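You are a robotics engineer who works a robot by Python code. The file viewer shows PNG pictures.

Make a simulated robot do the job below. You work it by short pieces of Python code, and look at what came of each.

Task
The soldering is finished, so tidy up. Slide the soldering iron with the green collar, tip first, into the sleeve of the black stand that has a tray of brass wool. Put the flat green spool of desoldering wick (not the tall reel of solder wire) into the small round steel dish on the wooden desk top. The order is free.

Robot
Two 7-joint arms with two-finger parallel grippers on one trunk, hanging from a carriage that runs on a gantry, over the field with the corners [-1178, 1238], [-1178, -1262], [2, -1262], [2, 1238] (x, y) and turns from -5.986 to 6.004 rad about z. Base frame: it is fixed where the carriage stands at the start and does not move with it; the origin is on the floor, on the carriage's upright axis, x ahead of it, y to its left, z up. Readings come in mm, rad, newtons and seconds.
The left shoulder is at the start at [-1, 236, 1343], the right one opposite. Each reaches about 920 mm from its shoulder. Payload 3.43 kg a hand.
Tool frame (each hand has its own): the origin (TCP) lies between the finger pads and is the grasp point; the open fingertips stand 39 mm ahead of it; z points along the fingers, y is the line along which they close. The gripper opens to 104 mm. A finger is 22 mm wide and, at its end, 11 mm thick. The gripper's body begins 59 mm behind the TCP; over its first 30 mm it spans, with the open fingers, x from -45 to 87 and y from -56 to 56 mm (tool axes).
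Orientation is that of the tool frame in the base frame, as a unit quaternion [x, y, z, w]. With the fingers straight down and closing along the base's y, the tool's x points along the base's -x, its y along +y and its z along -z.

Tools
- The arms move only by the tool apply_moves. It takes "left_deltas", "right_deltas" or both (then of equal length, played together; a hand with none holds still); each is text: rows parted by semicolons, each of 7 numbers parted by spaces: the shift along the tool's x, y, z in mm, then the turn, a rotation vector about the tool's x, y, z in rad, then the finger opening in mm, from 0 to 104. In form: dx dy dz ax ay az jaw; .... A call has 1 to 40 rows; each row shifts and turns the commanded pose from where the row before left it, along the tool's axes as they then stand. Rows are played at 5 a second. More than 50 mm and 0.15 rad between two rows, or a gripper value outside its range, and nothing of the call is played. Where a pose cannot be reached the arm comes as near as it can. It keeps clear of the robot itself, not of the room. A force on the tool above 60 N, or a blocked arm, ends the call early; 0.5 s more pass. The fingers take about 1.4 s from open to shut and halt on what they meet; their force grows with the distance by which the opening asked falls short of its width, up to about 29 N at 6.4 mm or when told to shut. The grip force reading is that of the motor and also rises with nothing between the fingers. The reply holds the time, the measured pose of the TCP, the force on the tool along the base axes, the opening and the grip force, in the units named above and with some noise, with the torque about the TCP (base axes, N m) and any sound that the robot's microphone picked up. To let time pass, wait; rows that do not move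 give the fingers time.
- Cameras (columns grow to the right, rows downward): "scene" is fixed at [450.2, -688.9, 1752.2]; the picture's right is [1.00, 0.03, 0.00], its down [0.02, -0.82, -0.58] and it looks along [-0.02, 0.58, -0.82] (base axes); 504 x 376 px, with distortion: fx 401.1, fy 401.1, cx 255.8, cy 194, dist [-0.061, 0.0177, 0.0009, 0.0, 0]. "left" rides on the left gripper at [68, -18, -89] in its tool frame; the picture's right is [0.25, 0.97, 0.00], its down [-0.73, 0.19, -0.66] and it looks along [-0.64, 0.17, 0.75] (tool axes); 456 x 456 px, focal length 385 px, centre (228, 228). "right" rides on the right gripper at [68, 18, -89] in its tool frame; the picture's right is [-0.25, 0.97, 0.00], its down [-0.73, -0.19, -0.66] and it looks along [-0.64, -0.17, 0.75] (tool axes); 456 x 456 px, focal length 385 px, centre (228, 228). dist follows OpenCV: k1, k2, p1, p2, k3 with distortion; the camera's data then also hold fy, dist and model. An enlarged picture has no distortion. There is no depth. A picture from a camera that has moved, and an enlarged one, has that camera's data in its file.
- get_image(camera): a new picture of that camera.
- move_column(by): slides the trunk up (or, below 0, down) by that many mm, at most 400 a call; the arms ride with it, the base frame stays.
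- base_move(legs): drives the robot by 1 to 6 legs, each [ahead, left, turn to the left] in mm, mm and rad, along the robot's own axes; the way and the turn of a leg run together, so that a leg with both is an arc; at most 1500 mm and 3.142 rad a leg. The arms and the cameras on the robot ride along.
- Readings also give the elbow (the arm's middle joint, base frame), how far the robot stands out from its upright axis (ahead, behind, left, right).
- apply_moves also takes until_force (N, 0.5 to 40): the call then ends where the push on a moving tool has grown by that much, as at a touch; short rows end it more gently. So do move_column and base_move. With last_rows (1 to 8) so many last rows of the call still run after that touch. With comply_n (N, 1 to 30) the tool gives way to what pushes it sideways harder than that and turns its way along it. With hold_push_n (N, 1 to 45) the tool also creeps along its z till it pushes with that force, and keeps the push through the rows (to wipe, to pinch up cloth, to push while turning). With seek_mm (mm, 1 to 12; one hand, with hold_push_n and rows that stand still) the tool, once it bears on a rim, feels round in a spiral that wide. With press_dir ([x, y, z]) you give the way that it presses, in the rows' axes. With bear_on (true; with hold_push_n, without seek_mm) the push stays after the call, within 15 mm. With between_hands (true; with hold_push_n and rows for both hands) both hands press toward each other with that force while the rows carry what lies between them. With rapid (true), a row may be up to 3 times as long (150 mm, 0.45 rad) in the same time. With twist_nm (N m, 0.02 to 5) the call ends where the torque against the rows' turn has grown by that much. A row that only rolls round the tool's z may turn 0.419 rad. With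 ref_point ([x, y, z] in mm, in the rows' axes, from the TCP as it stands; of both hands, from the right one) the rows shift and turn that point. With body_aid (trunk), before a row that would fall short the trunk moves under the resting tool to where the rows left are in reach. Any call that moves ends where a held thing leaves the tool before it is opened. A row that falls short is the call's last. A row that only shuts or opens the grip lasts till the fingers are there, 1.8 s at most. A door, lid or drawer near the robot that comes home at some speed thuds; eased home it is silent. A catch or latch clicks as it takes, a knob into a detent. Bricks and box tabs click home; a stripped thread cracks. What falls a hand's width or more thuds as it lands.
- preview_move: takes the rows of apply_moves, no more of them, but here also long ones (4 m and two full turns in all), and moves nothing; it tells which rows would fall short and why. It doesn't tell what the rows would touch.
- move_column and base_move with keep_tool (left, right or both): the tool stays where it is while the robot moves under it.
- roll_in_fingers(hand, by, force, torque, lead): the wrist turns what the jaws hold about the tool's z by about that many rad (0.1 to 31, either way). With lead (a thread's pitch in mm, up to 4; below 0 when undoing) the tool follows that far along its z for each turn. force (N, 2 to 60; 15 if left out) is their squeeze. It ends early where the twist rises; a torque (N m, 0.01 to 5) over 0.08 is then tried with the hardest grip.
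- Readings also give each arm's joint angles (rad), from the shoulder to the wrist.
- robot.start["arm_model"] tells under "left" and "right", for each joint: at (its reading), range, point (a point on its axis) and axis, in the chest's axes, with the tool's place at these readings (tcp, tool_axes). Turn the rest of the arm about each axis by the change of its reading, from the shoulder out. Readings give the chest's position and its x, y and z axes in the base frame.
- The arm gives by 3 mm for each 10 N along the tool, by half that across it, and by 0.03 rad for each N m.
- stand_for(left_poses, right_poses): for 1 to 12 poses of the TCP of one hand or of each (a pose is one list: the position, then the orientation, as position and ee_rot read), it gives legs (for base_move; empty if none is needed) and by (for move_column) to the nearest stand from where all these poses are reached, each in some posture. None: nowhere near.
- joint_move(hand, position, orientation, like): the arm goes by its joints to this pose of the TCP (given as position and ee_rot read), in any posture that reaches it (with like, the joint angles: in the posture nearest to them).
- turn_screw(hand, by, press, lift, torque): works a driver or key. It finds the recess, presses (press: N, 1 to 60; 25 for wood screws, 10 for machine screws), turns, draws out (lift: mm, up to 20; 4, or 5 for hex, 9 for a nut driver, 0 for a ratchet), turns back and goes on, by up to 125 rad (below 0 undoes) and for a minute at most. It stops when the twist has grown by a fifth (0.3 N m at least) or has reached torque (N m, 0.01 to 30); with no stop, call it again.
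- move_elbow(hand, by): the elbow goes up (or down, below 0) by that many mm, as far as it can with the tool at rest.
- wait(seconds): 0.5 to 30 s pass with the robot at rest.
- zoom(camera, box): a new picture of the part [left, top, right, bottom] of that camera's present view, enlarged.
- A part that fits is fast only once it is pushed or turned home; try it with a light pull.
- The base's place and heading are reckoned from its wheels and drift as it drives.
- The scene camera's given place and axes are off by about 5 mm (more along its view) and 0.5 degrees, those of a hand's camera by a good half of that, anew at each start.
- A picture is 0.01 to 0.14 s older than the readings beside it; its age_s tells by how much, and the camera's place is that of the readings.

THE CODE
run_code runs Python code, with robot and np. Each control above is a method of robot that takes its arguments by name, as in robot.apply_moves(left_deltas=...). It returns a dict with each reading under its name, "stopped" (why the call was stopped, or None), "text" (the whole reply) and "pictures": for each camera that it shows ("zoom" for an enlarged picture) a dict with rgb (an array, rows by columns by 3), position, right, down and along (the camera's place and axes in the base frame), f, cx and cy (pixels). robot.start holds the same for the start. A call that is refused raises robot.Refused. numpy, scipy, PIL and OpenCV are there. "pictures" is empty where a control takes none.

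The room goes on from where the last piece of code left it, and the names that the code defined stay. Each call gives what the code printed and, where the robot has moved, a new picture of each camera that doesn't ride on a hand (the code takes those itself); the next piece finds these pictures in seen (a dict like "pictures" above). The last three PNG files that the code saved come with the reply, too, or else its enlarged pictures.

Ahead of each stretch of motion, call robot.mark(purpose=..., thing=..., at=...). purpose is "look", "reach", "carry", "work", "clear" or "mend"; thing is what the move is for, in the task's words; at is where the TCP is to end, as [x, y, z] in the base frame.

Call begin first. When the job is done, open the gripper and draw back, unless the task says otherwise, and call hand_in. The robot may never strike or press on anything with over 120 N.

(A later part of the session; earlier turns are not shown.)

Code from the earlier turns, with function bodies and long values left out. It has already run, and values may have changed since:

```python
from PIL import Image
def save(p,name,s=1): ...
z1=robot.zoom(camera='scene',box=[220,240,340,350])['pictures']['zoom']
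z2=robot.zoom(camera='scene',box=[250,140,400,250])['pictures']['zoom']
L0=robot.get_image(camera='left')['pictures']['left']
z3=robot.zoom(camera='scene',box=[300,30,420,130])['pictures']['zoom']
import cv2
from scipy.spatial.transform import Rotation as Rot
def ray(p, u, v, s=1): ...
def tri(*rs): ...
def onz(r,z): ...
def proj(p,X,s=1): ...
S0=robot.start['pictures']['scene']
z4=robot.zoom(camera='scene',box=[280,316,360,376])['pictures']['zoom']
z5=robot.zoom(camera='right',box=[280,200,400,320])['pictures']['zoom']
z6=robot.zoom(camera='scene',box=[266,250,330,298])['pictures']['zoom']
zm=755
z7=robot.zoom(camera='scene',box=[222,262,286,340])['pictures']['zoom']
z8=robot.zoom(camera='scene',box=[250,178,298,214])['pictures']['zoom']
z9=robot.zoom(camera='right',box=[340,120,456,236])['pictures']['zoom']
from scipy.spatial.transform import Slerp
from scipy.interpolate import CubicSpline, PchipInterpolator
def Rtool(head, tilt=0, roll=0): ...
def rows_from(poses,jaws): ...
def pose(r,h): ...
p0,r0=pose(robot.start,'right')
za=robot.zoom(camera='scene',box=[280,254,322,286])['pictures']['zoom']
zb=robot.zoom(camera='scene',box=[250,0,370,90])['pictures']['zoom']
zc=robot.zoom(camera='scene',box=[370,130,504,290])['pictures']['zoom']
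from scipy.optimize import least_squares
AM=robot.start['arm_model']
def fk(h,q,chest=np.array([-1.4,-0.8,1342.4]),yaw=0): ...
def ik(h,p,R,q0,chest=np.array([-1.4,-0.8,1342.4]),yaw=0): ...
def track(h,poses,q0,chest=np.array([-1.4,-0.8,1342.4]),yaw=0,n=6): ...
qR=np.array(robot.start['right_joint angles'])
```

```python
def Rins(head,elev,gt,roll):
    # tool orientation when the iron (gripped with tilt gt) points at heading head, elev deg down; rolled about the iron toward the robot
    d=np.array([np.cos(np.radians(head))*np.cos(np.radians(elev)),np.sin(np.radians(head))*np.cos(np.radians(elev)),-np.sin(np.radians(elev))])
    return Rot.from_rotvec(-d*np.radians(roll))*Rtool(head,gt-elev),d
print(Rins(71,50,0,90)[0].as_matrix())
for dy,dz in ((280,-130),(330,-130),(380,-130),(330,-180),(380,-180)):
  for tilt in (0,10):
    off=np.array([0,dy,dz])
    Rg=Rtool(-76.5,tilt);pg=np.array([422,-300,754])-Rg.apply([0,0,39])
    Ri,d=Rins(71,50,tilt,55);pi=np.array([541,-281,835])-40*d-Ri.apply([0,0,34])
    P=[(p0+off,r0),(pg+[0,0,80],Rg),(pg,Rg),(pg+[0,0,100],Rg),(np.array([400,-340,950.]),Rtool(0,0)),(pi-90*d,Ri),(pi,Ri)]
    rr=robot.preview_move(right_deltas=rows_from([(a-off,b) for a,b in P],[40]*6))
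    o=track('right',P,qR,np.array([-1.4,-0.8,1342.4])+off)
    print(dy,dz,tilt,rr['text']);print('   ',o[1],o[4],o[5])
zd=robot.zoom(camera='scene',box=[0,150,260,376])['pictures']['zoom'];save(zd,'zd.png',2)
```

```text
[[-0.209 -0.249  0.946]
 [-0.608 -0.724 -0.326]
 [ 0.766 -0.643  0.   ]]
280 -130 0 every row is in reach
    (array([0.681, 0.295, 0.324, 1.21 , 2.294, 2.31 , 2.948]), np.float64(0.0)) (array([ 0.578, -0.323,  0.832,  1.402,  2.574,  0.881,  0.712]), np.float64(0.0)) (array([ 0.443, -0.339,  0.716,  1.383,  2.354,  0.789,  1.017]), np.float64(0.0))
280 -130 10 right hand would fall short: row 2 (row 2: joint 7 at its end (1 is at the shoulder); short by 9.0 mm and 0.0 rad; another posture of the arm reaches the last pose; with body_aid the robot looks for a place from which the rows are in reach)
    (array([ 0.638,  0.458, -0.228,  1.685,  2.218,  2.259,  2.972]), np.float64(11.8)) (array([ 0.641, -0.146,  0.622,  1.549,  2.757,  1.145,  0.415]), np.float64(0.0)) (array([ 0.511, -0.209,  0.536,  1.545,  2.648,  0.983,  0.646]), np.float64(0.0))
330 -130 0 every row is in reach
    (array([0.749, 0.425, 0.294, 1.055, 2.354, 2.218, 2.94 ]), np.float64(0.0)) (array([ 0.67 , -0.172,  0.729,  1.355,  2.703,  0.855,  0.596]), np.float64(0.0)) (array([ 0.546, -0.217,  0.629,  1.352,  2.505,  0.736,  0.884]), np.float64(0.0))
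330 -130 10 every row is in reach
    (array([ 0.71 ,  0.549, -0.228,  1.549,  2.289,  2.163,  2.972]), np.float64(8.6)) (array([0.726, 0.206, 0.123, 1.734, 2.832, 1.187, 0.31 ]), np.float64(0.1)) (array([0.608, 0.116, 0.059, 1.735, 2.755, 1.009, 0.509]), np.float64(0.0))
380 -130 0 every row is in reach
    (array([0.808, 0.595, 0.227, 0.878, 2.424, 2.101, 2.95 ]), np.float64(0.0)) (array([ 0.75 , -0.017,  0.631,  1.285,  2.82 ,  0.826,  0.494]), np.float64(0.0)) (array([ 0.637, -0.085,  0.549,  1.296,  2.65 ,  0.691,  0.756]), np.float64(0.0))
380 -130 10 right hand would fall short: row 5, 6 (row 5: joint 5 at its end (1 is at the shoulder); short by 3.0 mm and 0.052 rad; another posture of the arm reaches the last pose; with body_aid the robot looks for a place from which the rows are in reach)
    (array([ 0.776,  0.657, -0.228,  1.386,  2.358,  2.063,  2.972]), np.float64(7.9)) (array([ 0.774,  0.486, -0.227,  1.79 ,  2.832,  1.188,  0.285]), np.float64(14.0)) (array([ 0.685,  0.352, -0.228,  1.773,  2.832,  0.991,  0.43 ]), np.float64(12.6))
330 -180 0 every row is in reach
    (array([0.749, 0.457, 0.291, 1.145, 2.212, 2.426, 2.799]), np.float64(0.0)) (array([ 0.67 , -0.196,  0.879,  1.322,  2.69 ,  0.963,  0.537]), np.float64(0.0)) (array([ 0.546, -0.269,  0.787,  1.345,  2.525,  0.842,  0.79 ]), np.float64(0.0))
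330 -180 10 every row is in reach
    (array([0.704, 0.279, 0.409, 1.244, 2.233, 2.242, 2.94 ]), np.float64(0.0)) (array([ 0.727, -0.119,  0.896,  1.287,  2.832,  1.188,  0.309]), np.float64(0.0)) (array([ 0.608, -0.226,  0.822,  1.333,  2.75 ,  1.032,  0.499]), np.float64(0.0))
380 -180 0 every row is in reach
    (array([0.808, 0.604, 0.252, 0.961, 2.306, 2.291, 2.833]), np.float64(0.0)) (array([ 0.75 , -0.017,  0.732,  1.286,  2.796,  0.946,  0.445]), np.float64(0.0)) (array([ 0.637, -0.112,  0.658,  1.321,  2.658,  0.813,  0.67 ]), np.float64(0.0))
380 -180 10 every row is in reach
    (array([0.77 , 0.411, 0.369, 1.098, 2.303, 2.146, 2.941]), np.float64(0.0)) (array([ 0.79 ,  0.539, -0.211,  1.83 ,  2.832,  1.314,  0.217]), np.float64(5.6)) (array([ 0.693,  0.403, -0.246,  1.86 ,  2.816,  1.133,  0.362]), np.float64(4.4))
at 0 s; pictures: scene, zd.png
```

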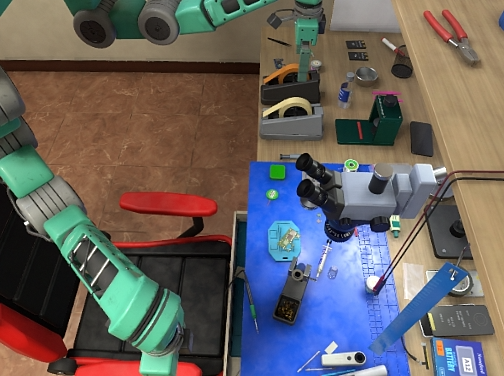

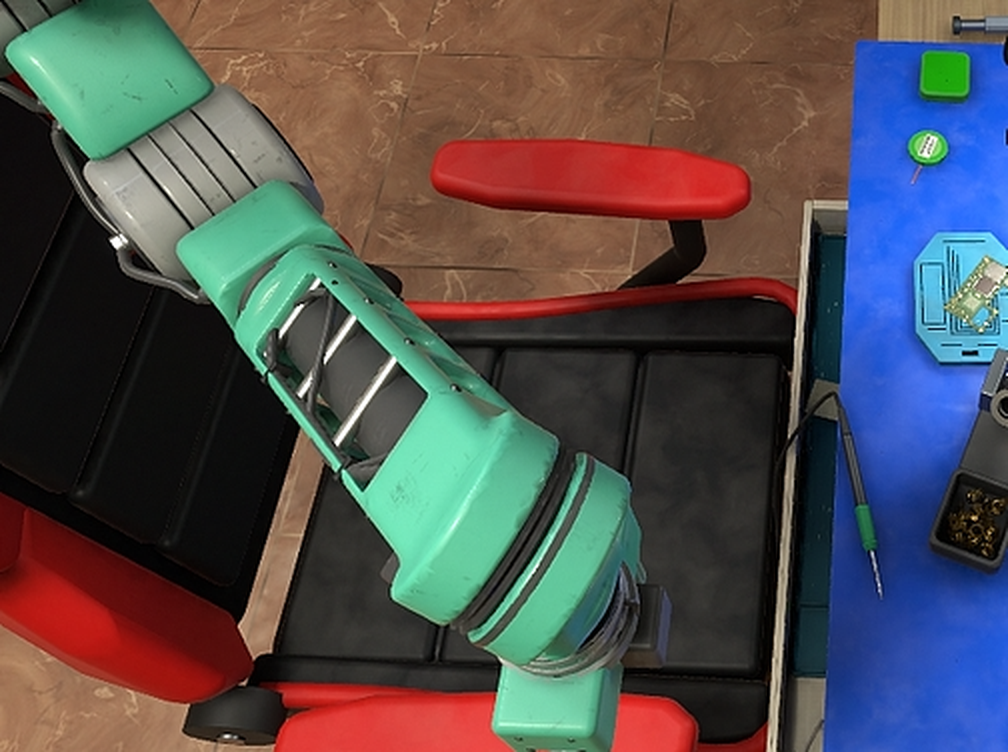

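```python
print('hub',tri(ray(L0,625,78,2),ray(S0,735,283,2.5)))
robot.mark(purpose='reach',thing='soldering iron with the green collar',at=[422,-300,793])
r=robot.base_move(legs=[[0,330,0]])
print(r['text'])
R1=robot.get_image(camera='right')['pictures']['right'];save(R1,'R1.png',2)
L1=robot.get_image(camera='left')['pictures']['left'];save(L1,'L1.png',2)
S1=robot.get_image(camera='scene')['pictures']['scene'];save(S1,'S1.png',2.5)
```

```text
hub (array([547.195, 259.096, 862.853]), [2.1, 2.1])
t: 2.5
left_position: [546.0, 514.5, 1128.6]
left_ee_rot: [-0.001, 1.0, 0.0, 0.001]
left_wrist_force: [-0.2, 0.5, 0.6]
left_ft_torque: [0.02, 0.0, 0.01]
left_gripper_width: 103.7
left_grip_force: 0.1
left_joint angles: [-0.094, 0.206, 1.229, 0.623, 1.848, 2.859, 1.944]
left_elbow: [196.7, 547.2, 1199.9]
right_position: [300.5, -189.2, 1009.2]
right_ee_rot: [-0.001, 1.0, -0.001, 0.0]
right_wrist_force: [-0.1, 0.5, 1.1]
right_ft_torque: [0.01, 0.01, -0.01]
right_gripper_width: 103.9
right_grip_force: 0.0
right_joint angles: [0.757, -0.461, 1.124, 1.356, 1.974, 2.721, 1.216]
right_elbow: [40.0, 52.5, 1093.8]
trunk travel left (down, up): [-356.0, 284.0]
robot x, y, heading: [-2.8, 326.9, -0.0]
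stands out: [606.0, 141.0, 313.0, 585.0]
chest position: [-0.4, 330.7, 1343.2]
chest axes: [[1.0, 0.0016, 0.0], [-0.0016, 1.0, 0.0001], [0.0, -0.0001, 1.0]]
at 2 s; pictures: scene, R1.png, L1.png, S1.png
```

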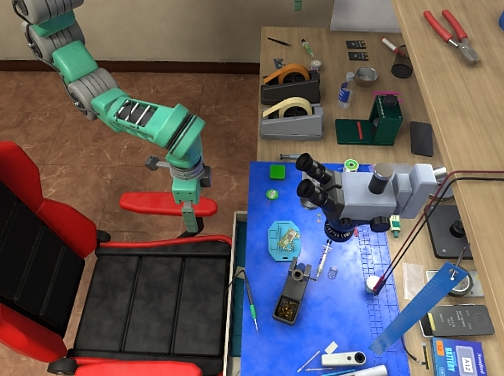

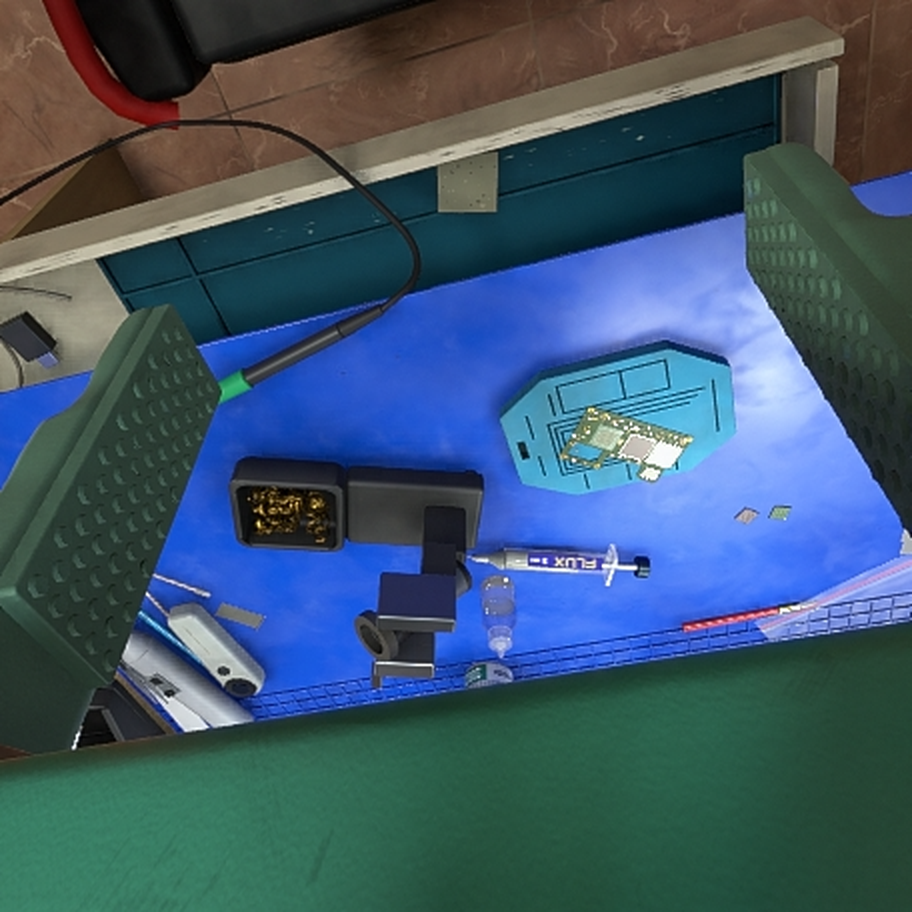

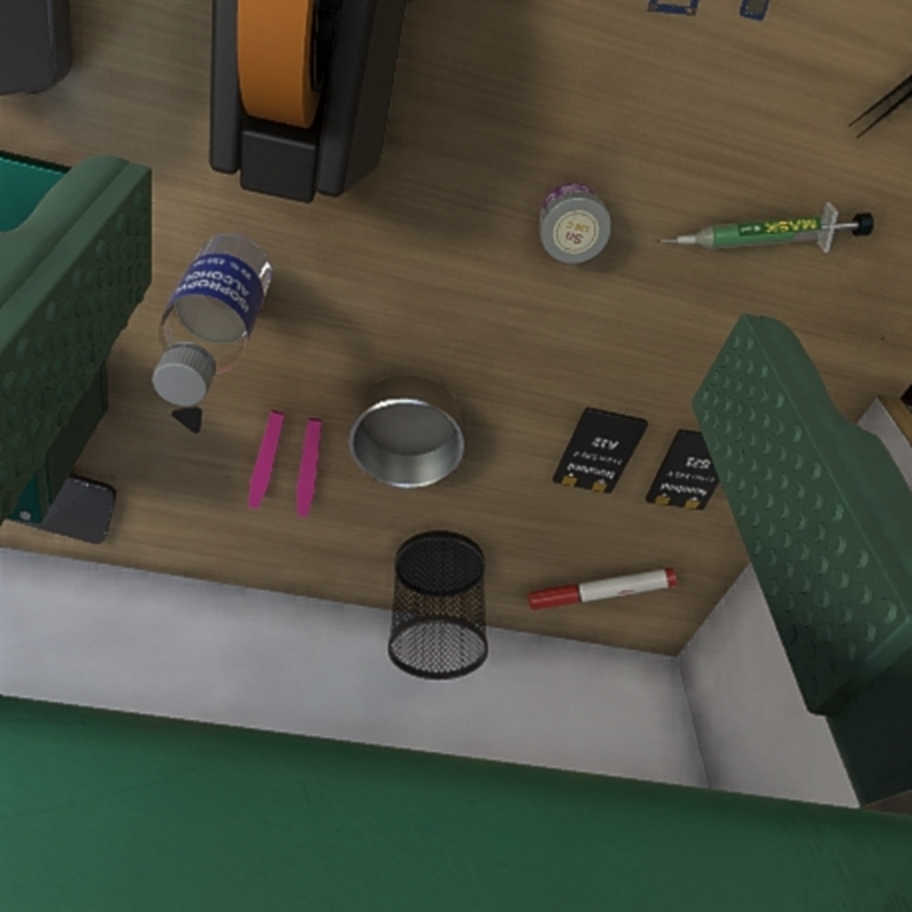

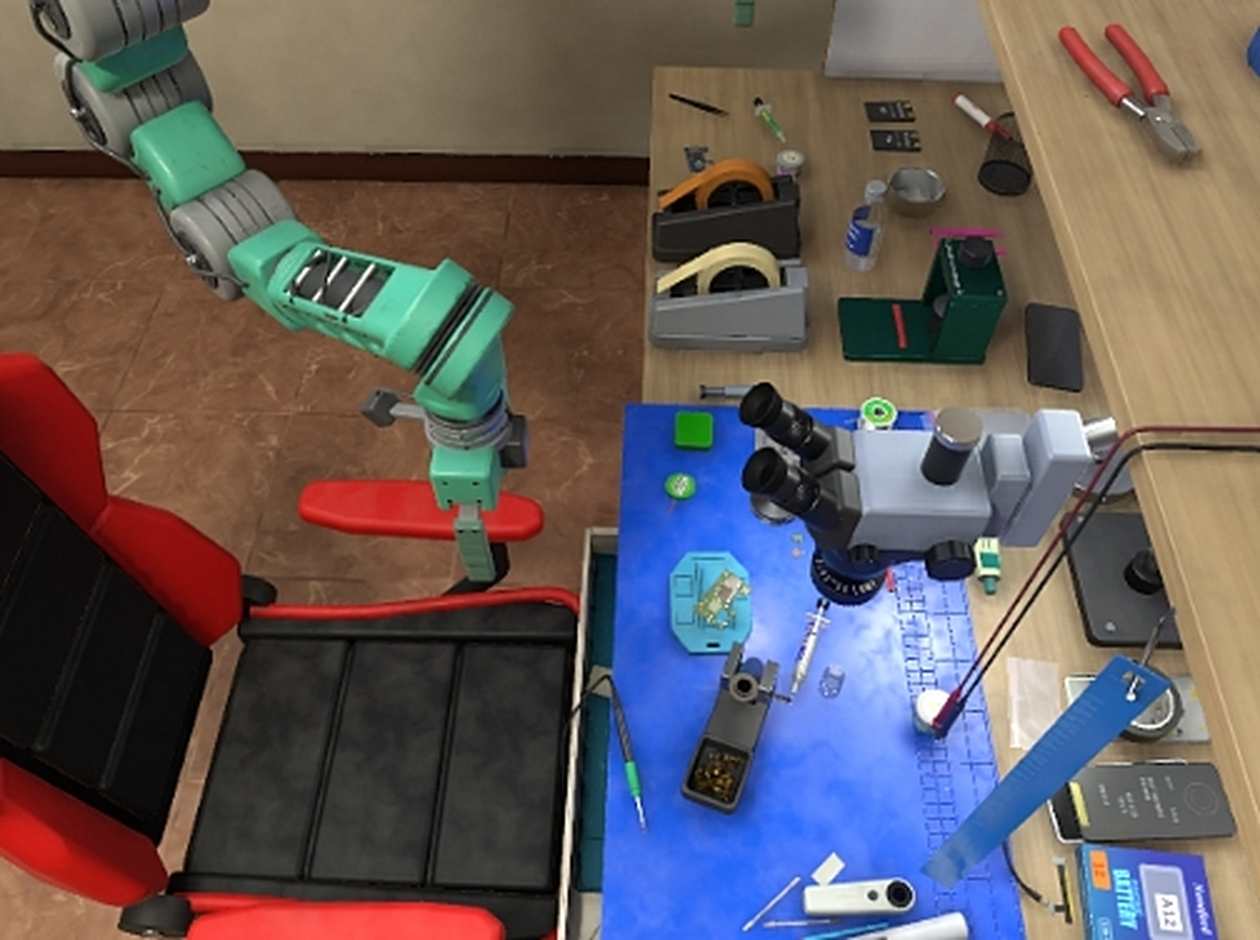

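```python
def Z(cam,box,name,s=2):
    p=robot.zoom(camera=cam,box=box)['pictures']['zoom'];save(p,name,s);return p
ra=Z('right',[165,265,245,345],'ra.png')
rb=Z('right',[100,115,220,235],'rb.png')
sb=Z('scene',[222,262,286,340],'sb.png')
```

```text
at 2 s; pictures: ra.png, rb.png, sb.png
```

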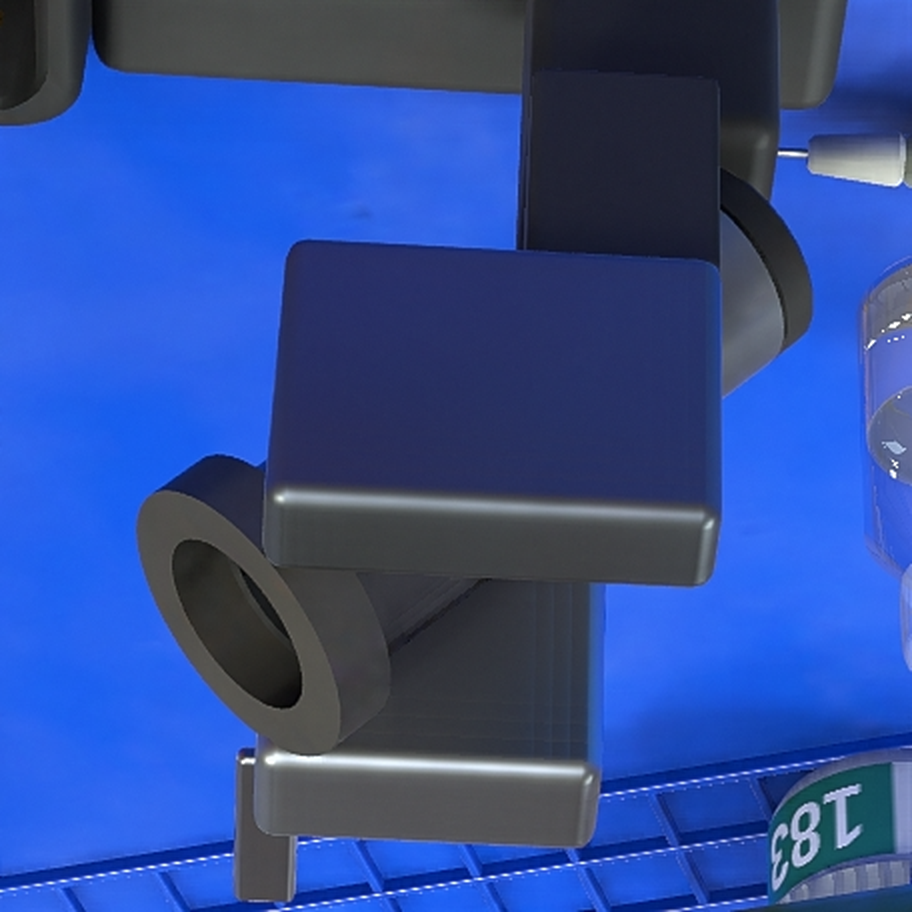

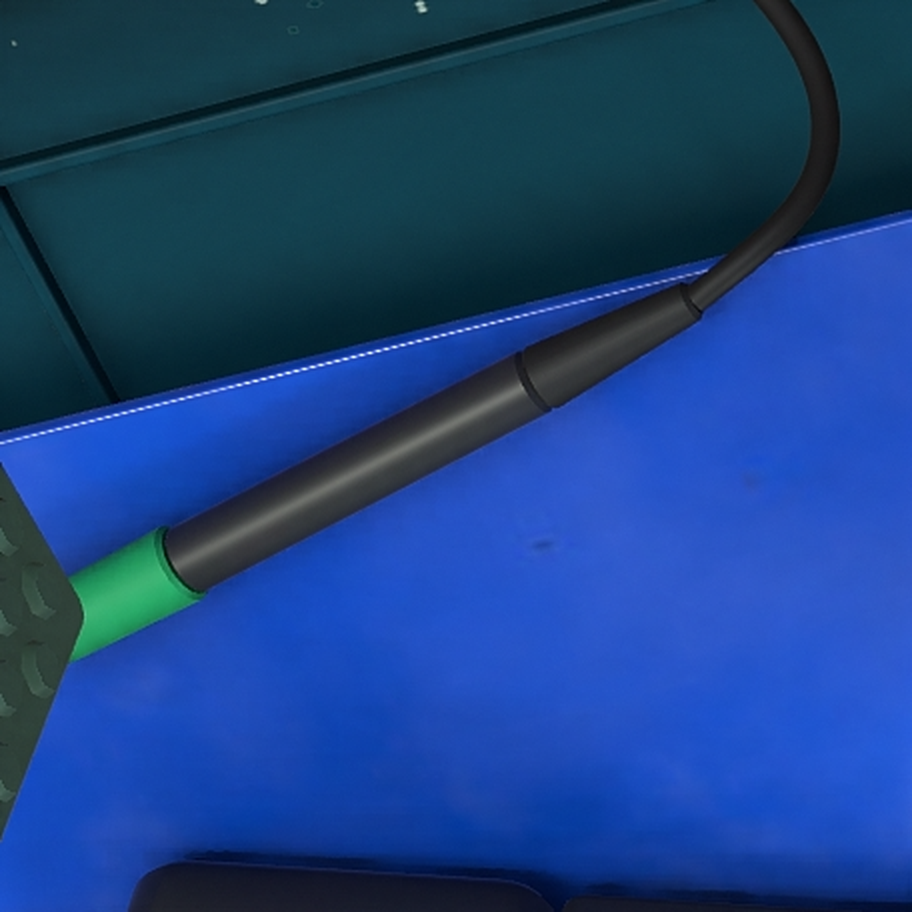

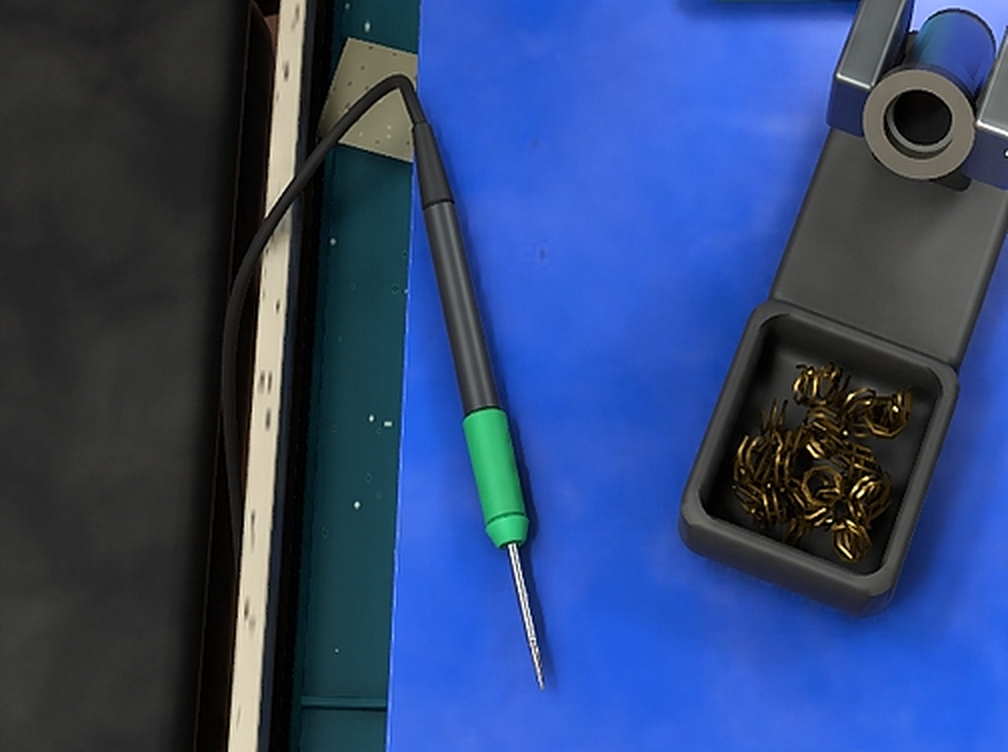

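```python
la=Z('left',[164,178,244,258],'la.png')
sd=Z('scene',[335,55,399,103],'sd.png')
se=Z('scene',[250,40,370,145],'se.png')
lb=robot.zoom(camera='left',box=[70,0,220,150])['pictures']['zoom']
```

```text
at 2 s; pictures: la.png, sd.png, se.png
```

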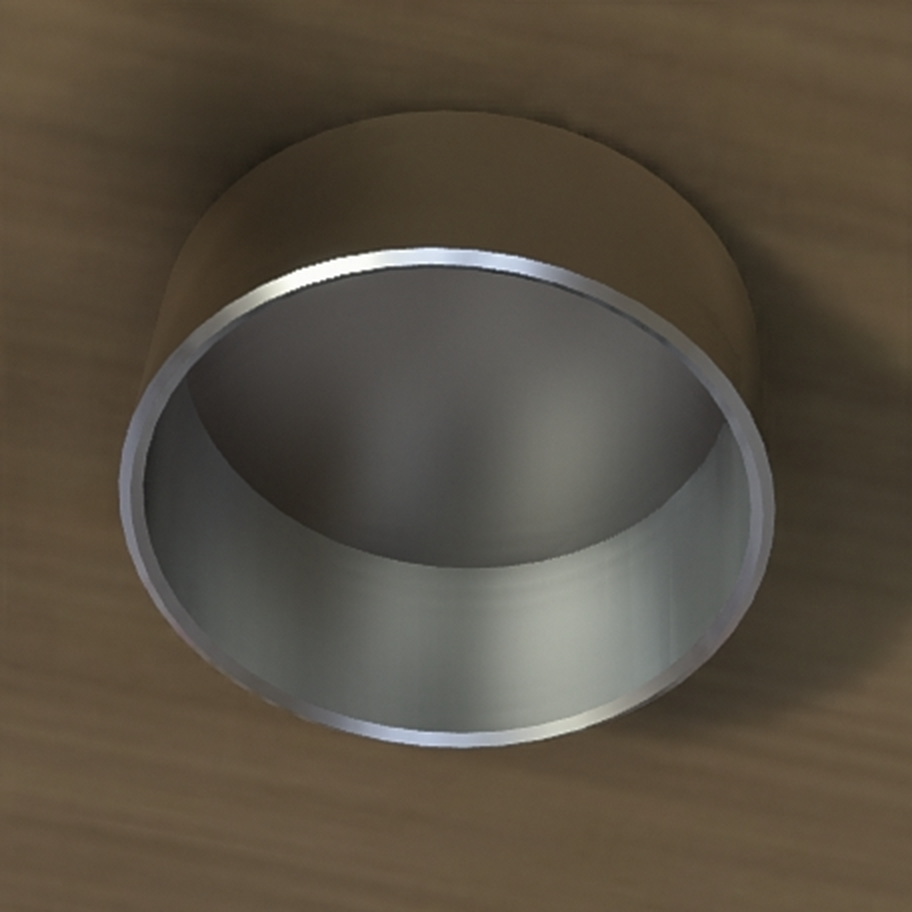

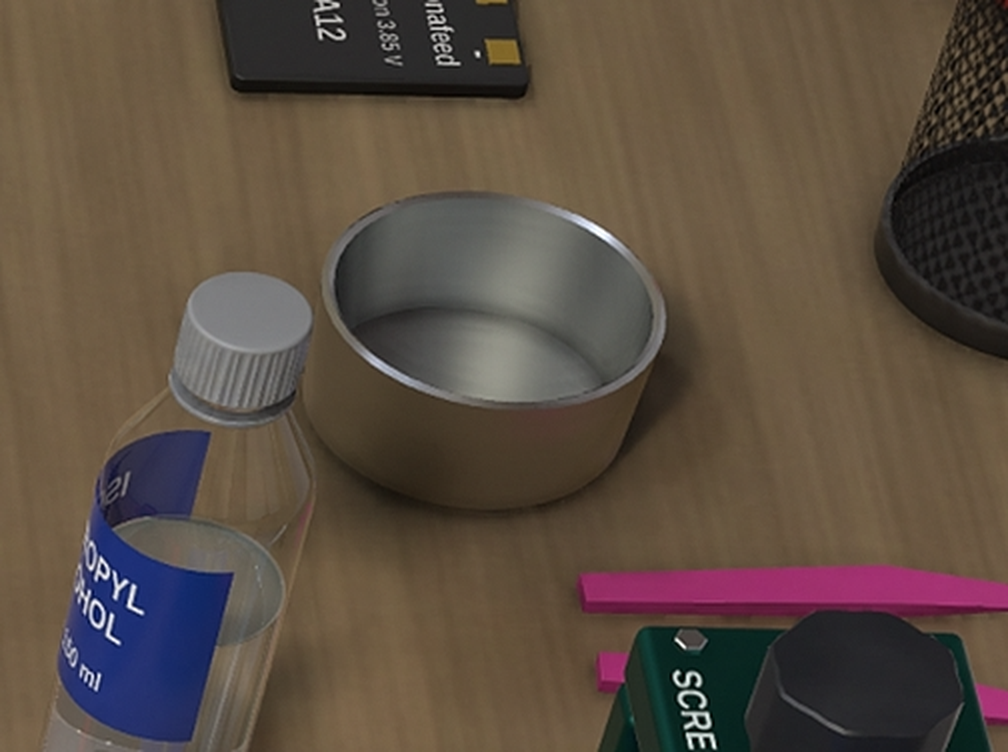

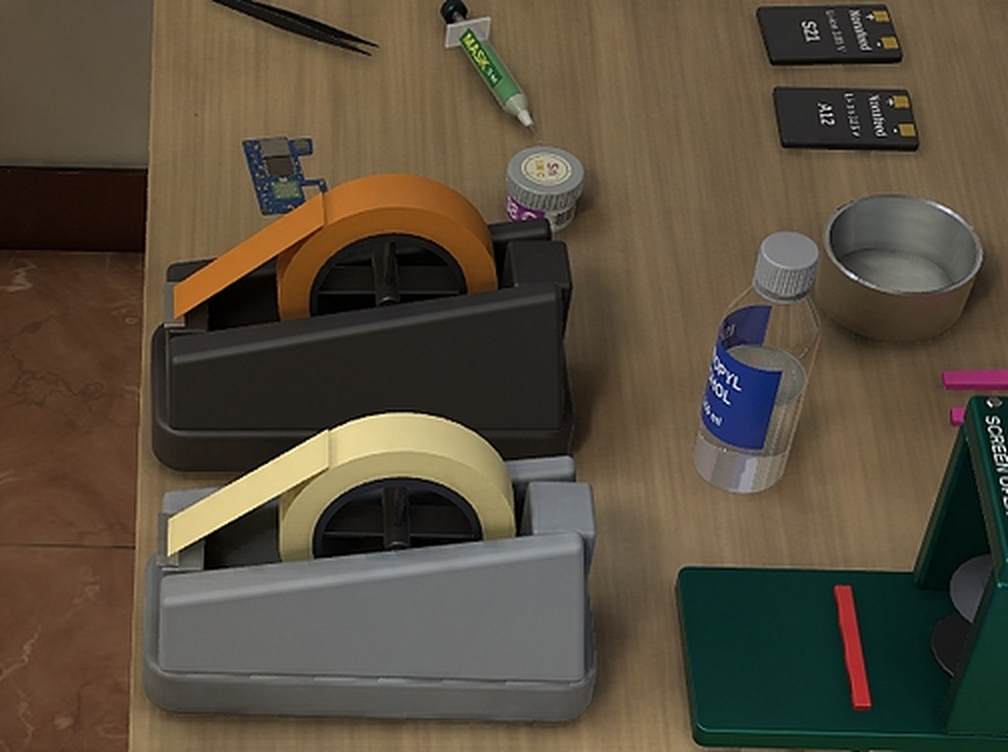

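```python
print('mouth',tri(ray(ra,238,622,2),ray(za,418,489,2)))
def circ_res(p,uv,c,n,rad,s=2):
    out=[]
    n=n/np.linalg.norm(n);a=np.cross(n,[0.3,0.1,1.]);a/=np.linalg.norm(a);b=np.cross(n,a)
    t=np.linspace(0,2*np.pi,1441)
    P=proj(p,c+rad*(np.outer(np.cos(t),a)+np.outer(np.sin(t),b)),s).astype(np.float32)
    return np.array([cv2.pointPolygonTest(P.reshape(-1,1,2),(float(u),float(v)),True) for u,v in uv])
def dvec(h,e): return np.array([np.cos(np.radians(h))*np.cos(np.radians(e)),np.sin(np.radians(h))*np.cos(np.radians(e)),-np.sin(np.radians(e))])
za_out=[(282,485),(555,494),(415,356),(423,623)];za_in=[(332,486),(505,492),(416,404),(421,575)]
ra_out=[(136,535),(167,490),(341,708),(309,754)];ra_in=[(173,567),(193,539),(302,677),(283,708)]
za_end=[(507,207),(606,312),(438,237),(575,236)];ra_end=[(812,296),(722,169),(785,349),(775,212)]
def f(x):
    c=x[:3];d=dvec(x[3],x[4])
    return np.r_[circ_res(za,za_out,c+x[9]*za['right'],d,x[5]),circ_res(za,za_in,c+x[9]*za['right'],d,x[6]),circ_res(ra,ra_out,c,d,x[5]),circ_res(ra,ra_in,c,d,x[6]),
      circ_res(za,za_end,c+x[9]*za['right']+d*x[7],d,x[8]),circ_res(ra,ra_end,c+d*x[7],d,x[8])]
x0=np.r_[tri(ray(ra,238,622,2),ray(za,418,489,2))[0],71,45,14,9,65,11,0]
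def lsq(f,x0,h=0.02):
    def J(x): return np.array([(f(x+h*e)-f(x-h*e))/(2*h) for e in np.eye(len(x))]).T
    return least_squares(f,x0,jac=J)
s=lsq(f,x0);print(s.x,s.fun)
print('collar back',tri(ray(rb,183,562,2),ray(sb,483,414,2)))
print('handle end',tri(ray(rb,535,380,2),ray(sb,439,205,2)))
print('relief end',tri(ray(rb,692,301,2),ray(sb,421,125,2)))
print('spot',tri(ray(rb,543,545,2),ray(sb,542,254,2)))
print('plate corners',tri(ray(ra,281,496,2),ray(za,218,374,2)),tri(ray(ra,708,514,2),ray(za,331,64,2)),tri(ray(ra,268,758,2),ray(za,565,489,2)))
print('dish',tri(ray(la,447,497,2),ray(sd,494,299,2)))
print('cap',tri(ray(L1,181,381,2),ray(sd,250,311,2)))
print('jar',tri(ray(L1,576,232,2),ray(se,546,168,2)))
print('tweezer tip',tri(ray(L1,857,137,2),ray(se,378,46,2)),tri(ray(L1,850,126,2),ray(se,372,55,2)))
print('pink',tri(ray(L1,315,420,2),ray(sd,583,585,2)),tri(ray(L1,315,420,2),ray(L0,712,498,2)))
print('pink2',tri(ray(L1,303,515,2),ray(L0,663,578,2)),tri(ray(L1,255,506,2),ray(L0,621,571,2)))
print('disp rear block',tri(ray(L1,243,187,2),ray(se,570,283,2)),tri(ray(L1,312,198,2),ray(se,566,243,2)))
print('hub',tri(ray(L0,612,75,2),ray(se,397,543,2)))
```

```text
mouth (array([ 538.197, -293.959,  862.636]), [0.5, 0.5])
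[ 536.815 -293.979  863.412   70.359   45.556   13.905    8.855   63.915
   10.564    1.635] [-1.957 -0.574 -0.941 -1.959 -0.743  0.001 -1.007 -1.805  0.214  2.405
 -0.456  3.261  1.082  2.061  0.252  0.587 -2.284 -0.004  1.241 -1.989
  2.318  0.526  1.156 -0.694]
collar back (array([ 430.716, -335.328,  765.182]), [0.4, 0.4])
handle end (array([ 416.16 , -277.792,  765.058]), [0.4, 0.4])
relief end (array([ 410.298, -254.269,  764.52 ]), [0.3, 0.3])
spot (array([ 444.873, -288.246,  758.78 ]), [0.0, 0.0])
plate corners (array([ 517.882, -283.089,  865.678]), [0.3, 0.3]) (array([ 530.164, -248.126,  865.53 ]), [0.9, 0.9]) (array([ 552.68 , -295.564,  867.089]), [0.5, 0.5])
dish (array([833.199, 554.642, 792.007]), [0.6, 0.6])
cap (array([738.553, 418.93 , 892.151]), [1.0, 1.0])
jar (array([648.302, 615.37 , 792.075]), [0.4, 0.4])
tweezer tip (array([562.481, 755.199, 770.508]), [0.6, 0.6]) (array([558.753, 748.913, 768.742]), [0.4, 0.4])
pink (array([853.026, 486.396, 761.459]), [0.1, 0.1]) (array([856.501, 486.265, 756.401]), [0.5, 0.5])
pink2 (array([962.361, 490.696, 755.963]), [0.5, 0.5]) (array([964.008, 449.982, 754.511]), [0.1, 0.1])
disp rear block (array([640.881, 435.943, 858.163]), [0.3, 0.3]) (array([640.143, 468.379, 856.015]), [0.9, 0.9])
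hub (array([551.054, 255.432, 855.486]), [0.1, 0.1])
at 2 s; pictures: none, as the robot has not moved
```

```python
print(robot.preview_move(left_deltas='0 0 -40 0 0 0 104;0 0 -30 0 0 0 104;0 0 -30 0 0 0 104;0 0 -30 0 0 0 104;0 0 -30 0 0 0 104;0 0 -20 0 0 0 104')['text'])
pR,rR=pose(r,'right');pL,rL=pose(r,'left')
M=np.array([537.5,-294,861])
for dz in (-150,-170):
  for tilt,roll in ((0,55),(0,70),(8,55),(8,45)):
    off=np.array([0,0,dz])
    Rg=Rtool(-76,tilt);pg=np.array([422,-300,756])-Rg.apply([0,0,39])
    Ri,d=Rins(70.4,45,tilt,roll);pi=M-45*d-Ri.apply([0,0,34])
    P=[(pR+off,rR),(pg+[0,0,80],Rg),(pg,Rg),(pg+[0,0,100],Rg),(np.array([400,-340,970.]),Rtool(0,0)),(pi-90*d,Ri),(pi,Ri)]
    rr=robot.preview_move(right_deltas=rows_from([(a-off,b) for a,b in P],[40]*6))
    ch=np.array(r['chest position'])+off
    o=track('right',P,qR,ch)
    print(dz,tilt,roll,rr['text']);print('   ',o[1],o[4],o[5]);print('   wrist',fk('right',o[5][0],ch)[2][3:].round().tolist(),pi)
```

```text
left hand would fall short: row 4, 5, 6 (row 4: joint 4, 6 at its end (1 is at the shoulder); short by 25.0 mm and 0.0 rad; the last pose is in reach with the trunk moved by 100.0 mm; with body_aid the robot looks for a place from which the rows are in reach)
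-150 0 55 every row is in reach
    (array([0.752, 0.433, 0.302, 1.088, 2.3  , 2.301, 2.875]), np.float64(0.0)) (array([ 0.736, -0.132,  0.835,  1.299,  2.797,  0.994,  0.5  ]), np.float64(0.0)) (array([ 0.605, -0.226,  0.763,  1.34 ,  2.647,  0.872,  0.734]), np.float64(0.0))
   wrist [[64.0, 50.0, 916.0], [168.0, -22.0, 916.0], [369.0, -161.0, 994.0], [413.0, -207.0, 965.0]] [ 505.214 -301.643  906.61 ]
-150 0 70 right hand would fall short: row 5, 6 (row 5: joint 5 at its end (1 is at the shoulder); short by 12.0 mm and 0.314 rad; another posture of the arm reaches the last pose; with body_aid the robot looks for a place from which the rows are in reach)
    (array([0.752, 0.433, 0.302, 1.088, 2.3  , 2.301, 2.875]), np.float64(0.0)) (array([ 0.716,  0.328, -0.226,  1.962,  2.832,  0.9  ,  0.538]), np.float64(56.4)) (array([ 0.627,  0.194, -0.228,  1.927,  2.832,  0.669,  0.689]), np.float64(53.2))
   wrist [[51.0, 58.0, 872.0], [153.0, -16.0, 874.0], [350.0, -159.0, 955.0], [401.0, -203.0, 938.0]] [ 499.486 -305.512  901.043]
-150 8 55 every row is in reach
    (array([0.717, 0.301, 0.366, 1.195, 2.3  , 2.173, 2.972]), np.float64(0.0)) (array([ 0.777,  0.457, -0.197,  1.908,  2.832,  1.328,  0.293]), np.float64(3.3)) (array([ 0.658,  0.343, -0.264,  1.955,  2.782,  1.157,  0.462]), np.float64(1.6))
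   wrist [[82.0, 31.0, 883.0], [181.0, -45.0, 903.0], [362.0, -185.0, 1017.0], [409.0, -224.0, 982.0]] [ 504.302 -305.012  909.821]
-150 8 45 every row is in reach
    (array([0.717, 0.301, 0.366, 1.195, 2.3  , 2.173, 2.972]), np.float64(0.0)) (array([ 0.718, -0.01 ,  0.906,  1.166,  2.641,  1.337,  0.43 ]), np.float64(0.0)) (array([ 0.594, -0.127,  0.848,  1.229,  2.557,  1.227,  0.616]), np.float64(0.0))
   wrist [[94.0, 31.0, 936.0], [199.0, -40.0, 946.0], [396.0, -173.0, 1040.0], [433.0, -215.0, 999.0]] [ 508.923 -303.283  913.   ]
-170 0 55 every row is in reach
    (array([0.752, 0.447, 0.3  , 1.123, 2.242, 2.385, 2.817]), np.float64(0.0)) (array([ 0.736, -0.139,  0.899,  1.276,  2.787,  1.035,  0.484]), np.float64(0.0)) (array([ 0.605, -0.243,  0.829,  1.328,  2.645,  0.914,  0.709]), np.float64(0.0))
   wrist [[67.0, 48.0, 902.0], [171.0, -23.0, 907.0], [369.0, -161.0, 994.0], [413.0, -207.0, 965.0]] [ 505.214 -301.643  906.61 ]
-170 0 70 right hand would fall short: row 5, 6 (row 5: joint 5 at its end (1 is at the shoulder); short by 12.0 mm and 0.297 rad; another posture of the arm reaches the last pose; with body_aid the robot looks for a place from which the rows are in reach)
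    (array([0.752, 0.447, 0.3  , 1.123, 2.242, 2.385, 2.817]), np.float64(0.0)) (array([ 0.722,  0.355, -0.225,  1.989,  2.832,  0.971,  0.498]), np.float64(54.4)) (array([ 0.629,  0.21 , -0.228,  1.966,  2.832,  0.738,  0.65 ]), np.float64(51.5))
   wrist [[55.0, 55.0, 853.0], [157.0, -20.0, 862.0], [349.0, -160.0, 957.0], [401.0, -203.0, 939.0]] [ 499.486 -305.512  901.043]
-170 8 55 every row is in reach
    (array([0.717, 0.304, 0.392, 1.209, 2.256, 2.244, 2.925]), np.float64(0.0)) (array([0.783, 0.35 , 0.069, 1.782, 2.832, 1.368, 0.272]), np.float64(0.3)) (array([0.658, 0.222, 0.019, 1.836, 2.766, 1.21 , 0.442]), np.float64(0.0))
   wrist [[87.0, 27.0, 867.0], [185.0, -48.0, 893.0], [362.0, -185.0, 1017.0], [409.0, -224.0, 982.0]] [ 504.302 -305.012  909.821]
-170 8 45 every row is in reach
    (array([0.717, 0.304, 0.392, 1.209, 2.256, 2.244, 2.925]), np.float64(0.0)) (array([ 0.718, -0.015,  0.98 ,  1.122,  2.631,  1.37 ,  0.415]), np.float64(0.0)) (array([ 0.594, -0.143,  0.926,  1.196,  2.549,  1.263,  0.595]), np.float64(0.0))
   wrist [[97.0, 29.0, 925.0], [201.0, -41.0, 939.0], [396.0, -173.0, 1040.0], [433.0, -215.0, 999.0]] [ 508.923 -303.283  913.   ]
at 2 s; pictures: scene
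```

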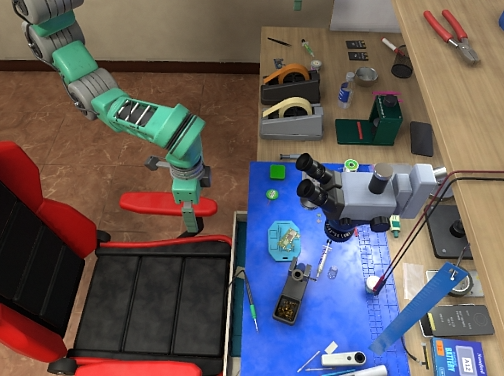

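```python
def path(W,step=32,astep=0.11,nmin=3,ease=True,n=None):
    P=np.array([w[0] for w in W],float);Rs=Rot.concatenate([w[1] for w in W])
    seg=[max(np.linalg.norm(P[i+1]-P[i])/step,(Rs[i].inv()*Rs[i+1]).magnitude()/astep,1e-3) for i in range(len(W)-1)]
    t=np.r_[0,np.cumsum(seg)]
    if n is None: n=max(nmin,int(np.ceil(t[-1]+(2 if ease else 0))))
    v=np.ones(n)
    if ease and n>=5: v[0]=v[-1]=0.35;v[1]=v[-2]=0.75
    elif ease and n>=3: v[0]=v[-1]=0.6
    s=np.clip(np.r_[0,np.cumsum(v)]/v.sum()*t[-1],0,t[-1])
    if len(W)>2:
        from scipy.spatial.transform import RotationSpline
        pp=PchipInterpolator(t,P)(s);rr=Slerp(t,Rs)(s)
    else:
        pp=P[0]+np.outer(s/t[-1],P[1]-P[0]);rr=Slerp(t,Rs)(s)
    return [(pp[i],rr[i]) for i in range(n+1)]
def show(r,hs=('left','right')):
    print('t',r['t'],'stopped',r['stopped'],'chest',r.get('chest position'))
    for h in hs:
        print(h,r[h+'_position'],r[h+'_ee_rot'],'F',r[h+'_wrist_force'],'T',r[h+'_ft_torque'],'w',r[h+'_gripper_width'],r[h+'_grip_force'],'q',r[h+'_joint angles'],'elbow',r[h+'_elbow'])
    for l in r['text'].split('\n'):
        if not l.startswith(('t:','left_','right_','trunk','robot x','stands','chest')): print('>>',l)
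Rg=Rtool(-76,0)
PR=path([(pR,rR),(np.array([422.,-300,1009]),Rg)])
n=len(PR)-1
PL=path([(pL,rL),(pL+[0,0,60],rL)],n=n)
rd=rows_from(PR,np.linspace(104,34,n+1)[1:]);ld=rows_from(PL,[104]*n)
pv=robot.preview_move(right_deltas=rd,left_deltas=ld)['text'];print(n,pv)
if pv.startswith('every'):
    robot.mark(purpose='reach',thing='soldering iron with the green collar',at=[422,-300,859])
    r=robot.apply_moves(right_deltas=rd,left_deltas=ld);show(r)
    R2=robot.get_image(camera='right')['pictures']['right'];save(R2,'R2.png',2)
    if not r['stopped']:
        r=robot.move_column(by=-150);show(r)
        R3=robot.get_image(camera='right')['pictures']['right'];save(R3,'R3.png',2)
        L3=robot.get_image(camera='left')['pictures']['left'];save(L3,'L3.png',2)
```

```text
15 every row is in reach
t 5.8 stopped None chest [-1.8, 329.9, 1345.3]
left [545.0, 514.1, 1189.6] [-0.001, 1.0, 0.0, 0.001] F [0.0, 0.6, 0.4] T [-0.01, 0.02, -0.01] w 103.7 0.1 q [-0.096, 0.297, 1.492, 0.258, 1.89, 2.813, 1.986] elbow [193.0, 548.8, 1263.0]
right [421.9, -299.8, 1007.9] [0.615, 0.788, 0.002, -0.003] F [-0.4, -0.2, 0.5] T [0.03, -0.04, -0.07] w 33.7 0.1 q [0.754, 0.428, 0.431, 1.08, 2.129, 2.538, 2.704] elbow [155.2, -50.7, 1117.2]
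>> left joints allow a turn about the tool's z of: [5.061, -1.047]
>> right joints allow a turn about the tool's z of: [0.349, -5.934]
t 10.4 stopped None chest [-1.1, 332.3, 1199.3]
left [544.3, 515.5, 1038.8] [0.0, 1.0, 0.0, 0.001] F [0.0, -0.8, 0.4] T [0.0, 0.0, 0.03] w 103.7 0.1 q [-0.096, 0.288, 1.478, 0.284, 1.88, 2.824, 1.974] elbow [194.0, 547.1, 1113.4]
right [421.7, -298.4, 859.0] [0.615, 0.789, 0.002, -0.003] F [-0.3, 0.0, 0.4] T [-0.01, 0.02, 0.05] w 33.7 0.0 q [0.754, 0.424, 0.429, 1.08, 2.142, 2.522, 2.714] elbow [153.1, -52.0, 974.2]
at 10 s; pictures: scene, R2.png, R3.png, L3.png
```

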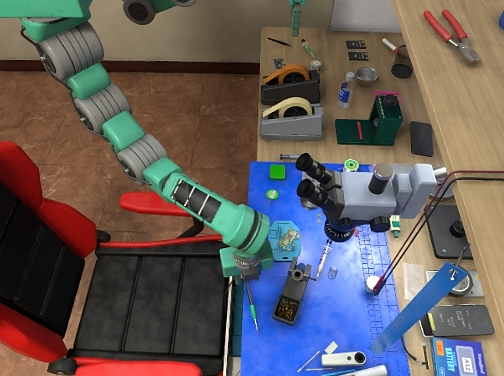

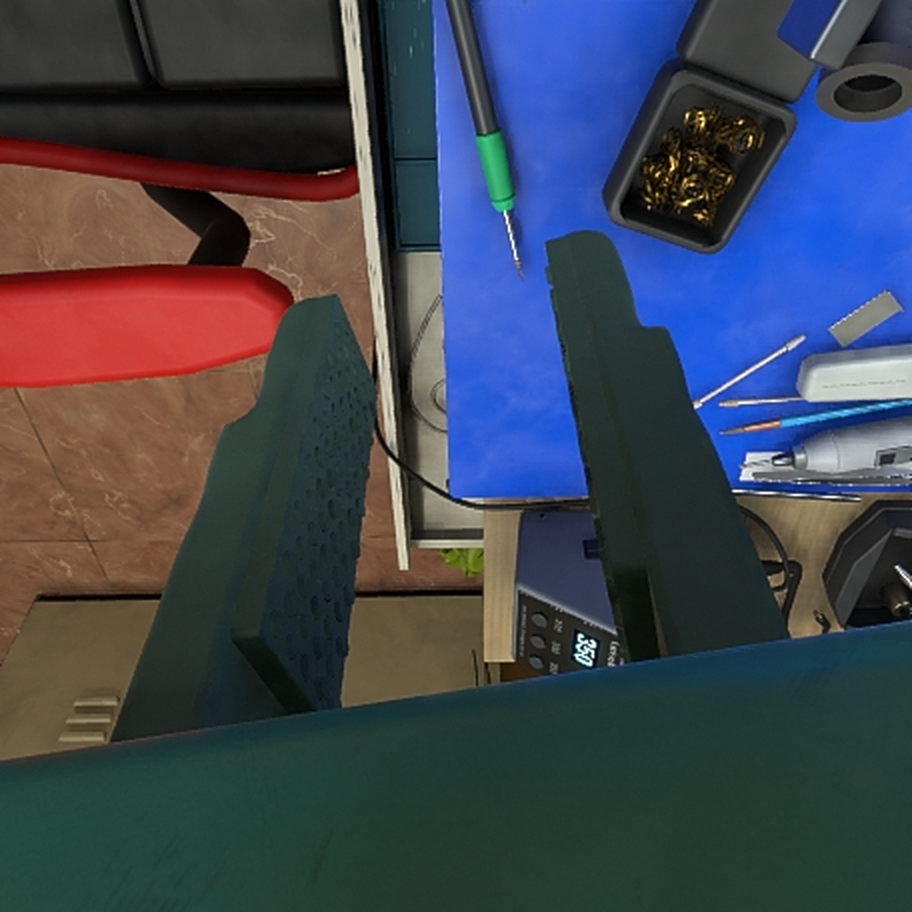

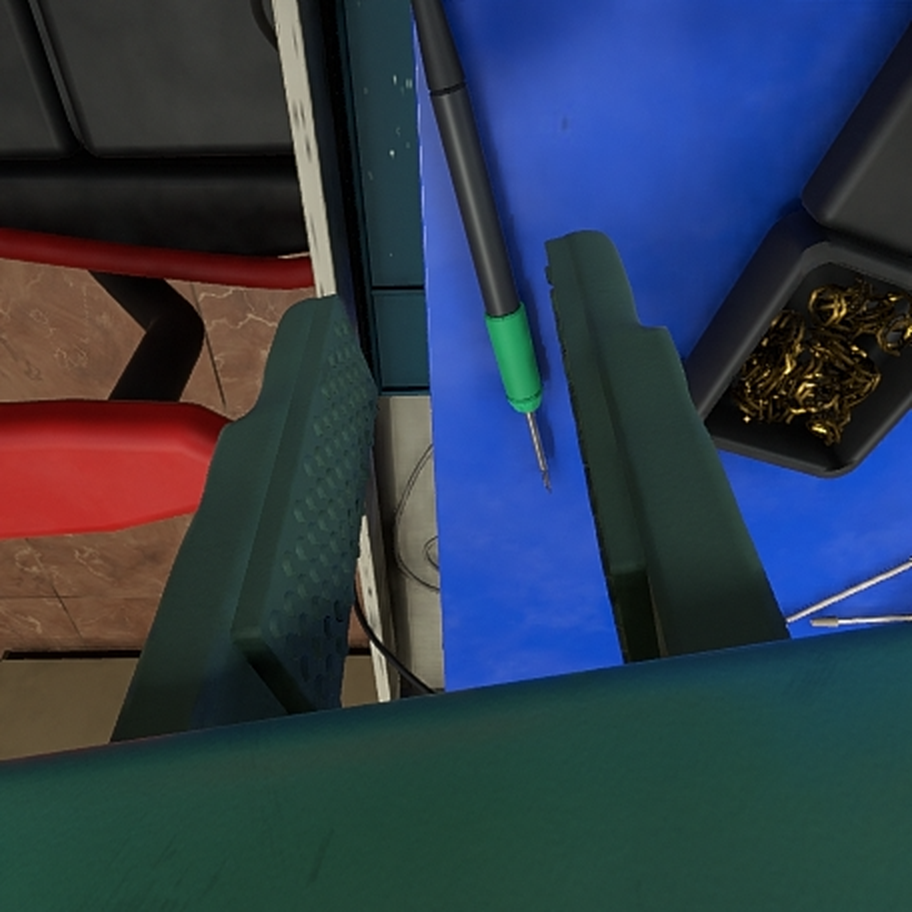

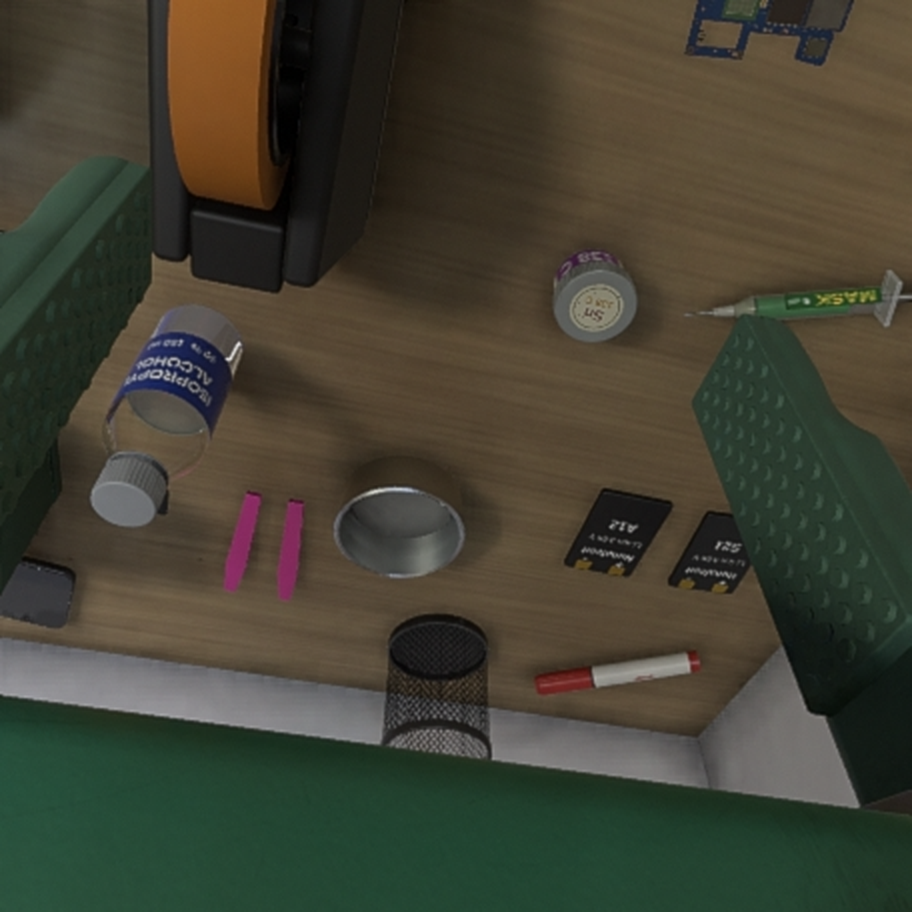

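```python
from PIL import ImageDraw
pR,rR=pose(r,'right')
rc=Z('right',[190,20,350,260],'rc.png')
def overlay(p,pts,name,s=2,col='red'):
    im=Image.fromarray(np.asarray(p['rgb']).astype('uint8'));im=im.resize((int(im.width*s),int(im.height*s)),Image.LANCZOS)
    dr=ImageDraw.Draw(im)
    for u,v in proj(p,np.array(pts),s): dr.ellipse([u-2,v-2,u+2,v+2],fill=col)
    im.save(name)
fp=[pR+rR.apply([x,y,z]) for x in (-11,11) for y in (-16.85,16.85) for z in (39,20,0,-20)]
overlay(R3,fp,'R3o.png')
print('tip',tri(ray(R3,550,492,2),ray(R2,522,279,2),ray(z9,270,213,2)),tri(ray(R3,550,492,2),ray(R2,522,279,2)),tri(ray(R3,550,492,2),ray(sb,542,689,2)))
print('collar back',tri(ray(R3,505,311,2),ray(R2,489,133,2),ray(rb,183,562,2)),tri(ray(R3,505,311,2),ray(sb,483,414,2)))
print('handle end',tri(ray(R3,448,89,2),ray(rb,535,380,2)),tri(ray(R3,448,89,2),ray(sb,439,205,2)))
print('spot',tri(ray(R3,565,123,2),ray(rb,543,545,2)),tri(ray(R3,565,123,2),ray(sb,542,254,2)))
print('blade',tri(ray(R2,828,328,2),ray(z5,519,445,2)),tri(ray(R2,828,328,2),ray(z4,556,429,2)))
print('mouth',tri(ray(R2,868,92,2),ray(ra,238,622,2)),tri(ray(R2,868,92,2),ray(za,418,489,2)))
for p in (R3,rc): print(rR.inv().apply(p['position']-pR),rR.inv().apply(p['along']))
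```

```text
tip (array([ 451.708, -409.208,  756.028]), [1.2, 1.3, 0.6]) (array([ 451.21 , -404.56 ,  762.582]), [0.5, 0.5]) (array([ 449.241, -405.348,  762.   ]), [1.6, 1.6])
collar back (array([ 434.358, -337.663,  759.871]), [0.5, 0.6, 0.1]) (array([ 431.953, -335.228,  764.54 ]), [1.6, 1.6])
handle end (array([ 419.01 , -280.012,  759.34 ]), [0.2, 0.2]) (array([ 417.806, -278.188,  766.699]), [1.3, 1.3])
spot (array([ 446.891, -289.218,  755.598]), [0.1, 0.1]) (array([ 445.651, -288.164,  758.956]), [0.8, 0.8])
blade (array([ 613.531, -441.624,  748.218]), [0.4, 0.4]) (array([ 610.026, -439.331,  753.009]), [1.3, 1.3])
mouth (array([ 540.291, -294.839,  860.697]), [0.4, 0.4]) (array([ 538.659, -293.78 ,  863.556]), [0.3, 0.3])
[ 68.566  17.259 -88.119] [-0.639 -0.168  0.751]
[ 68.566  17.259 -88.119] [-0.639 -0.168  0.751]
at 10 s; pictures: rc.png, R3o.png
```

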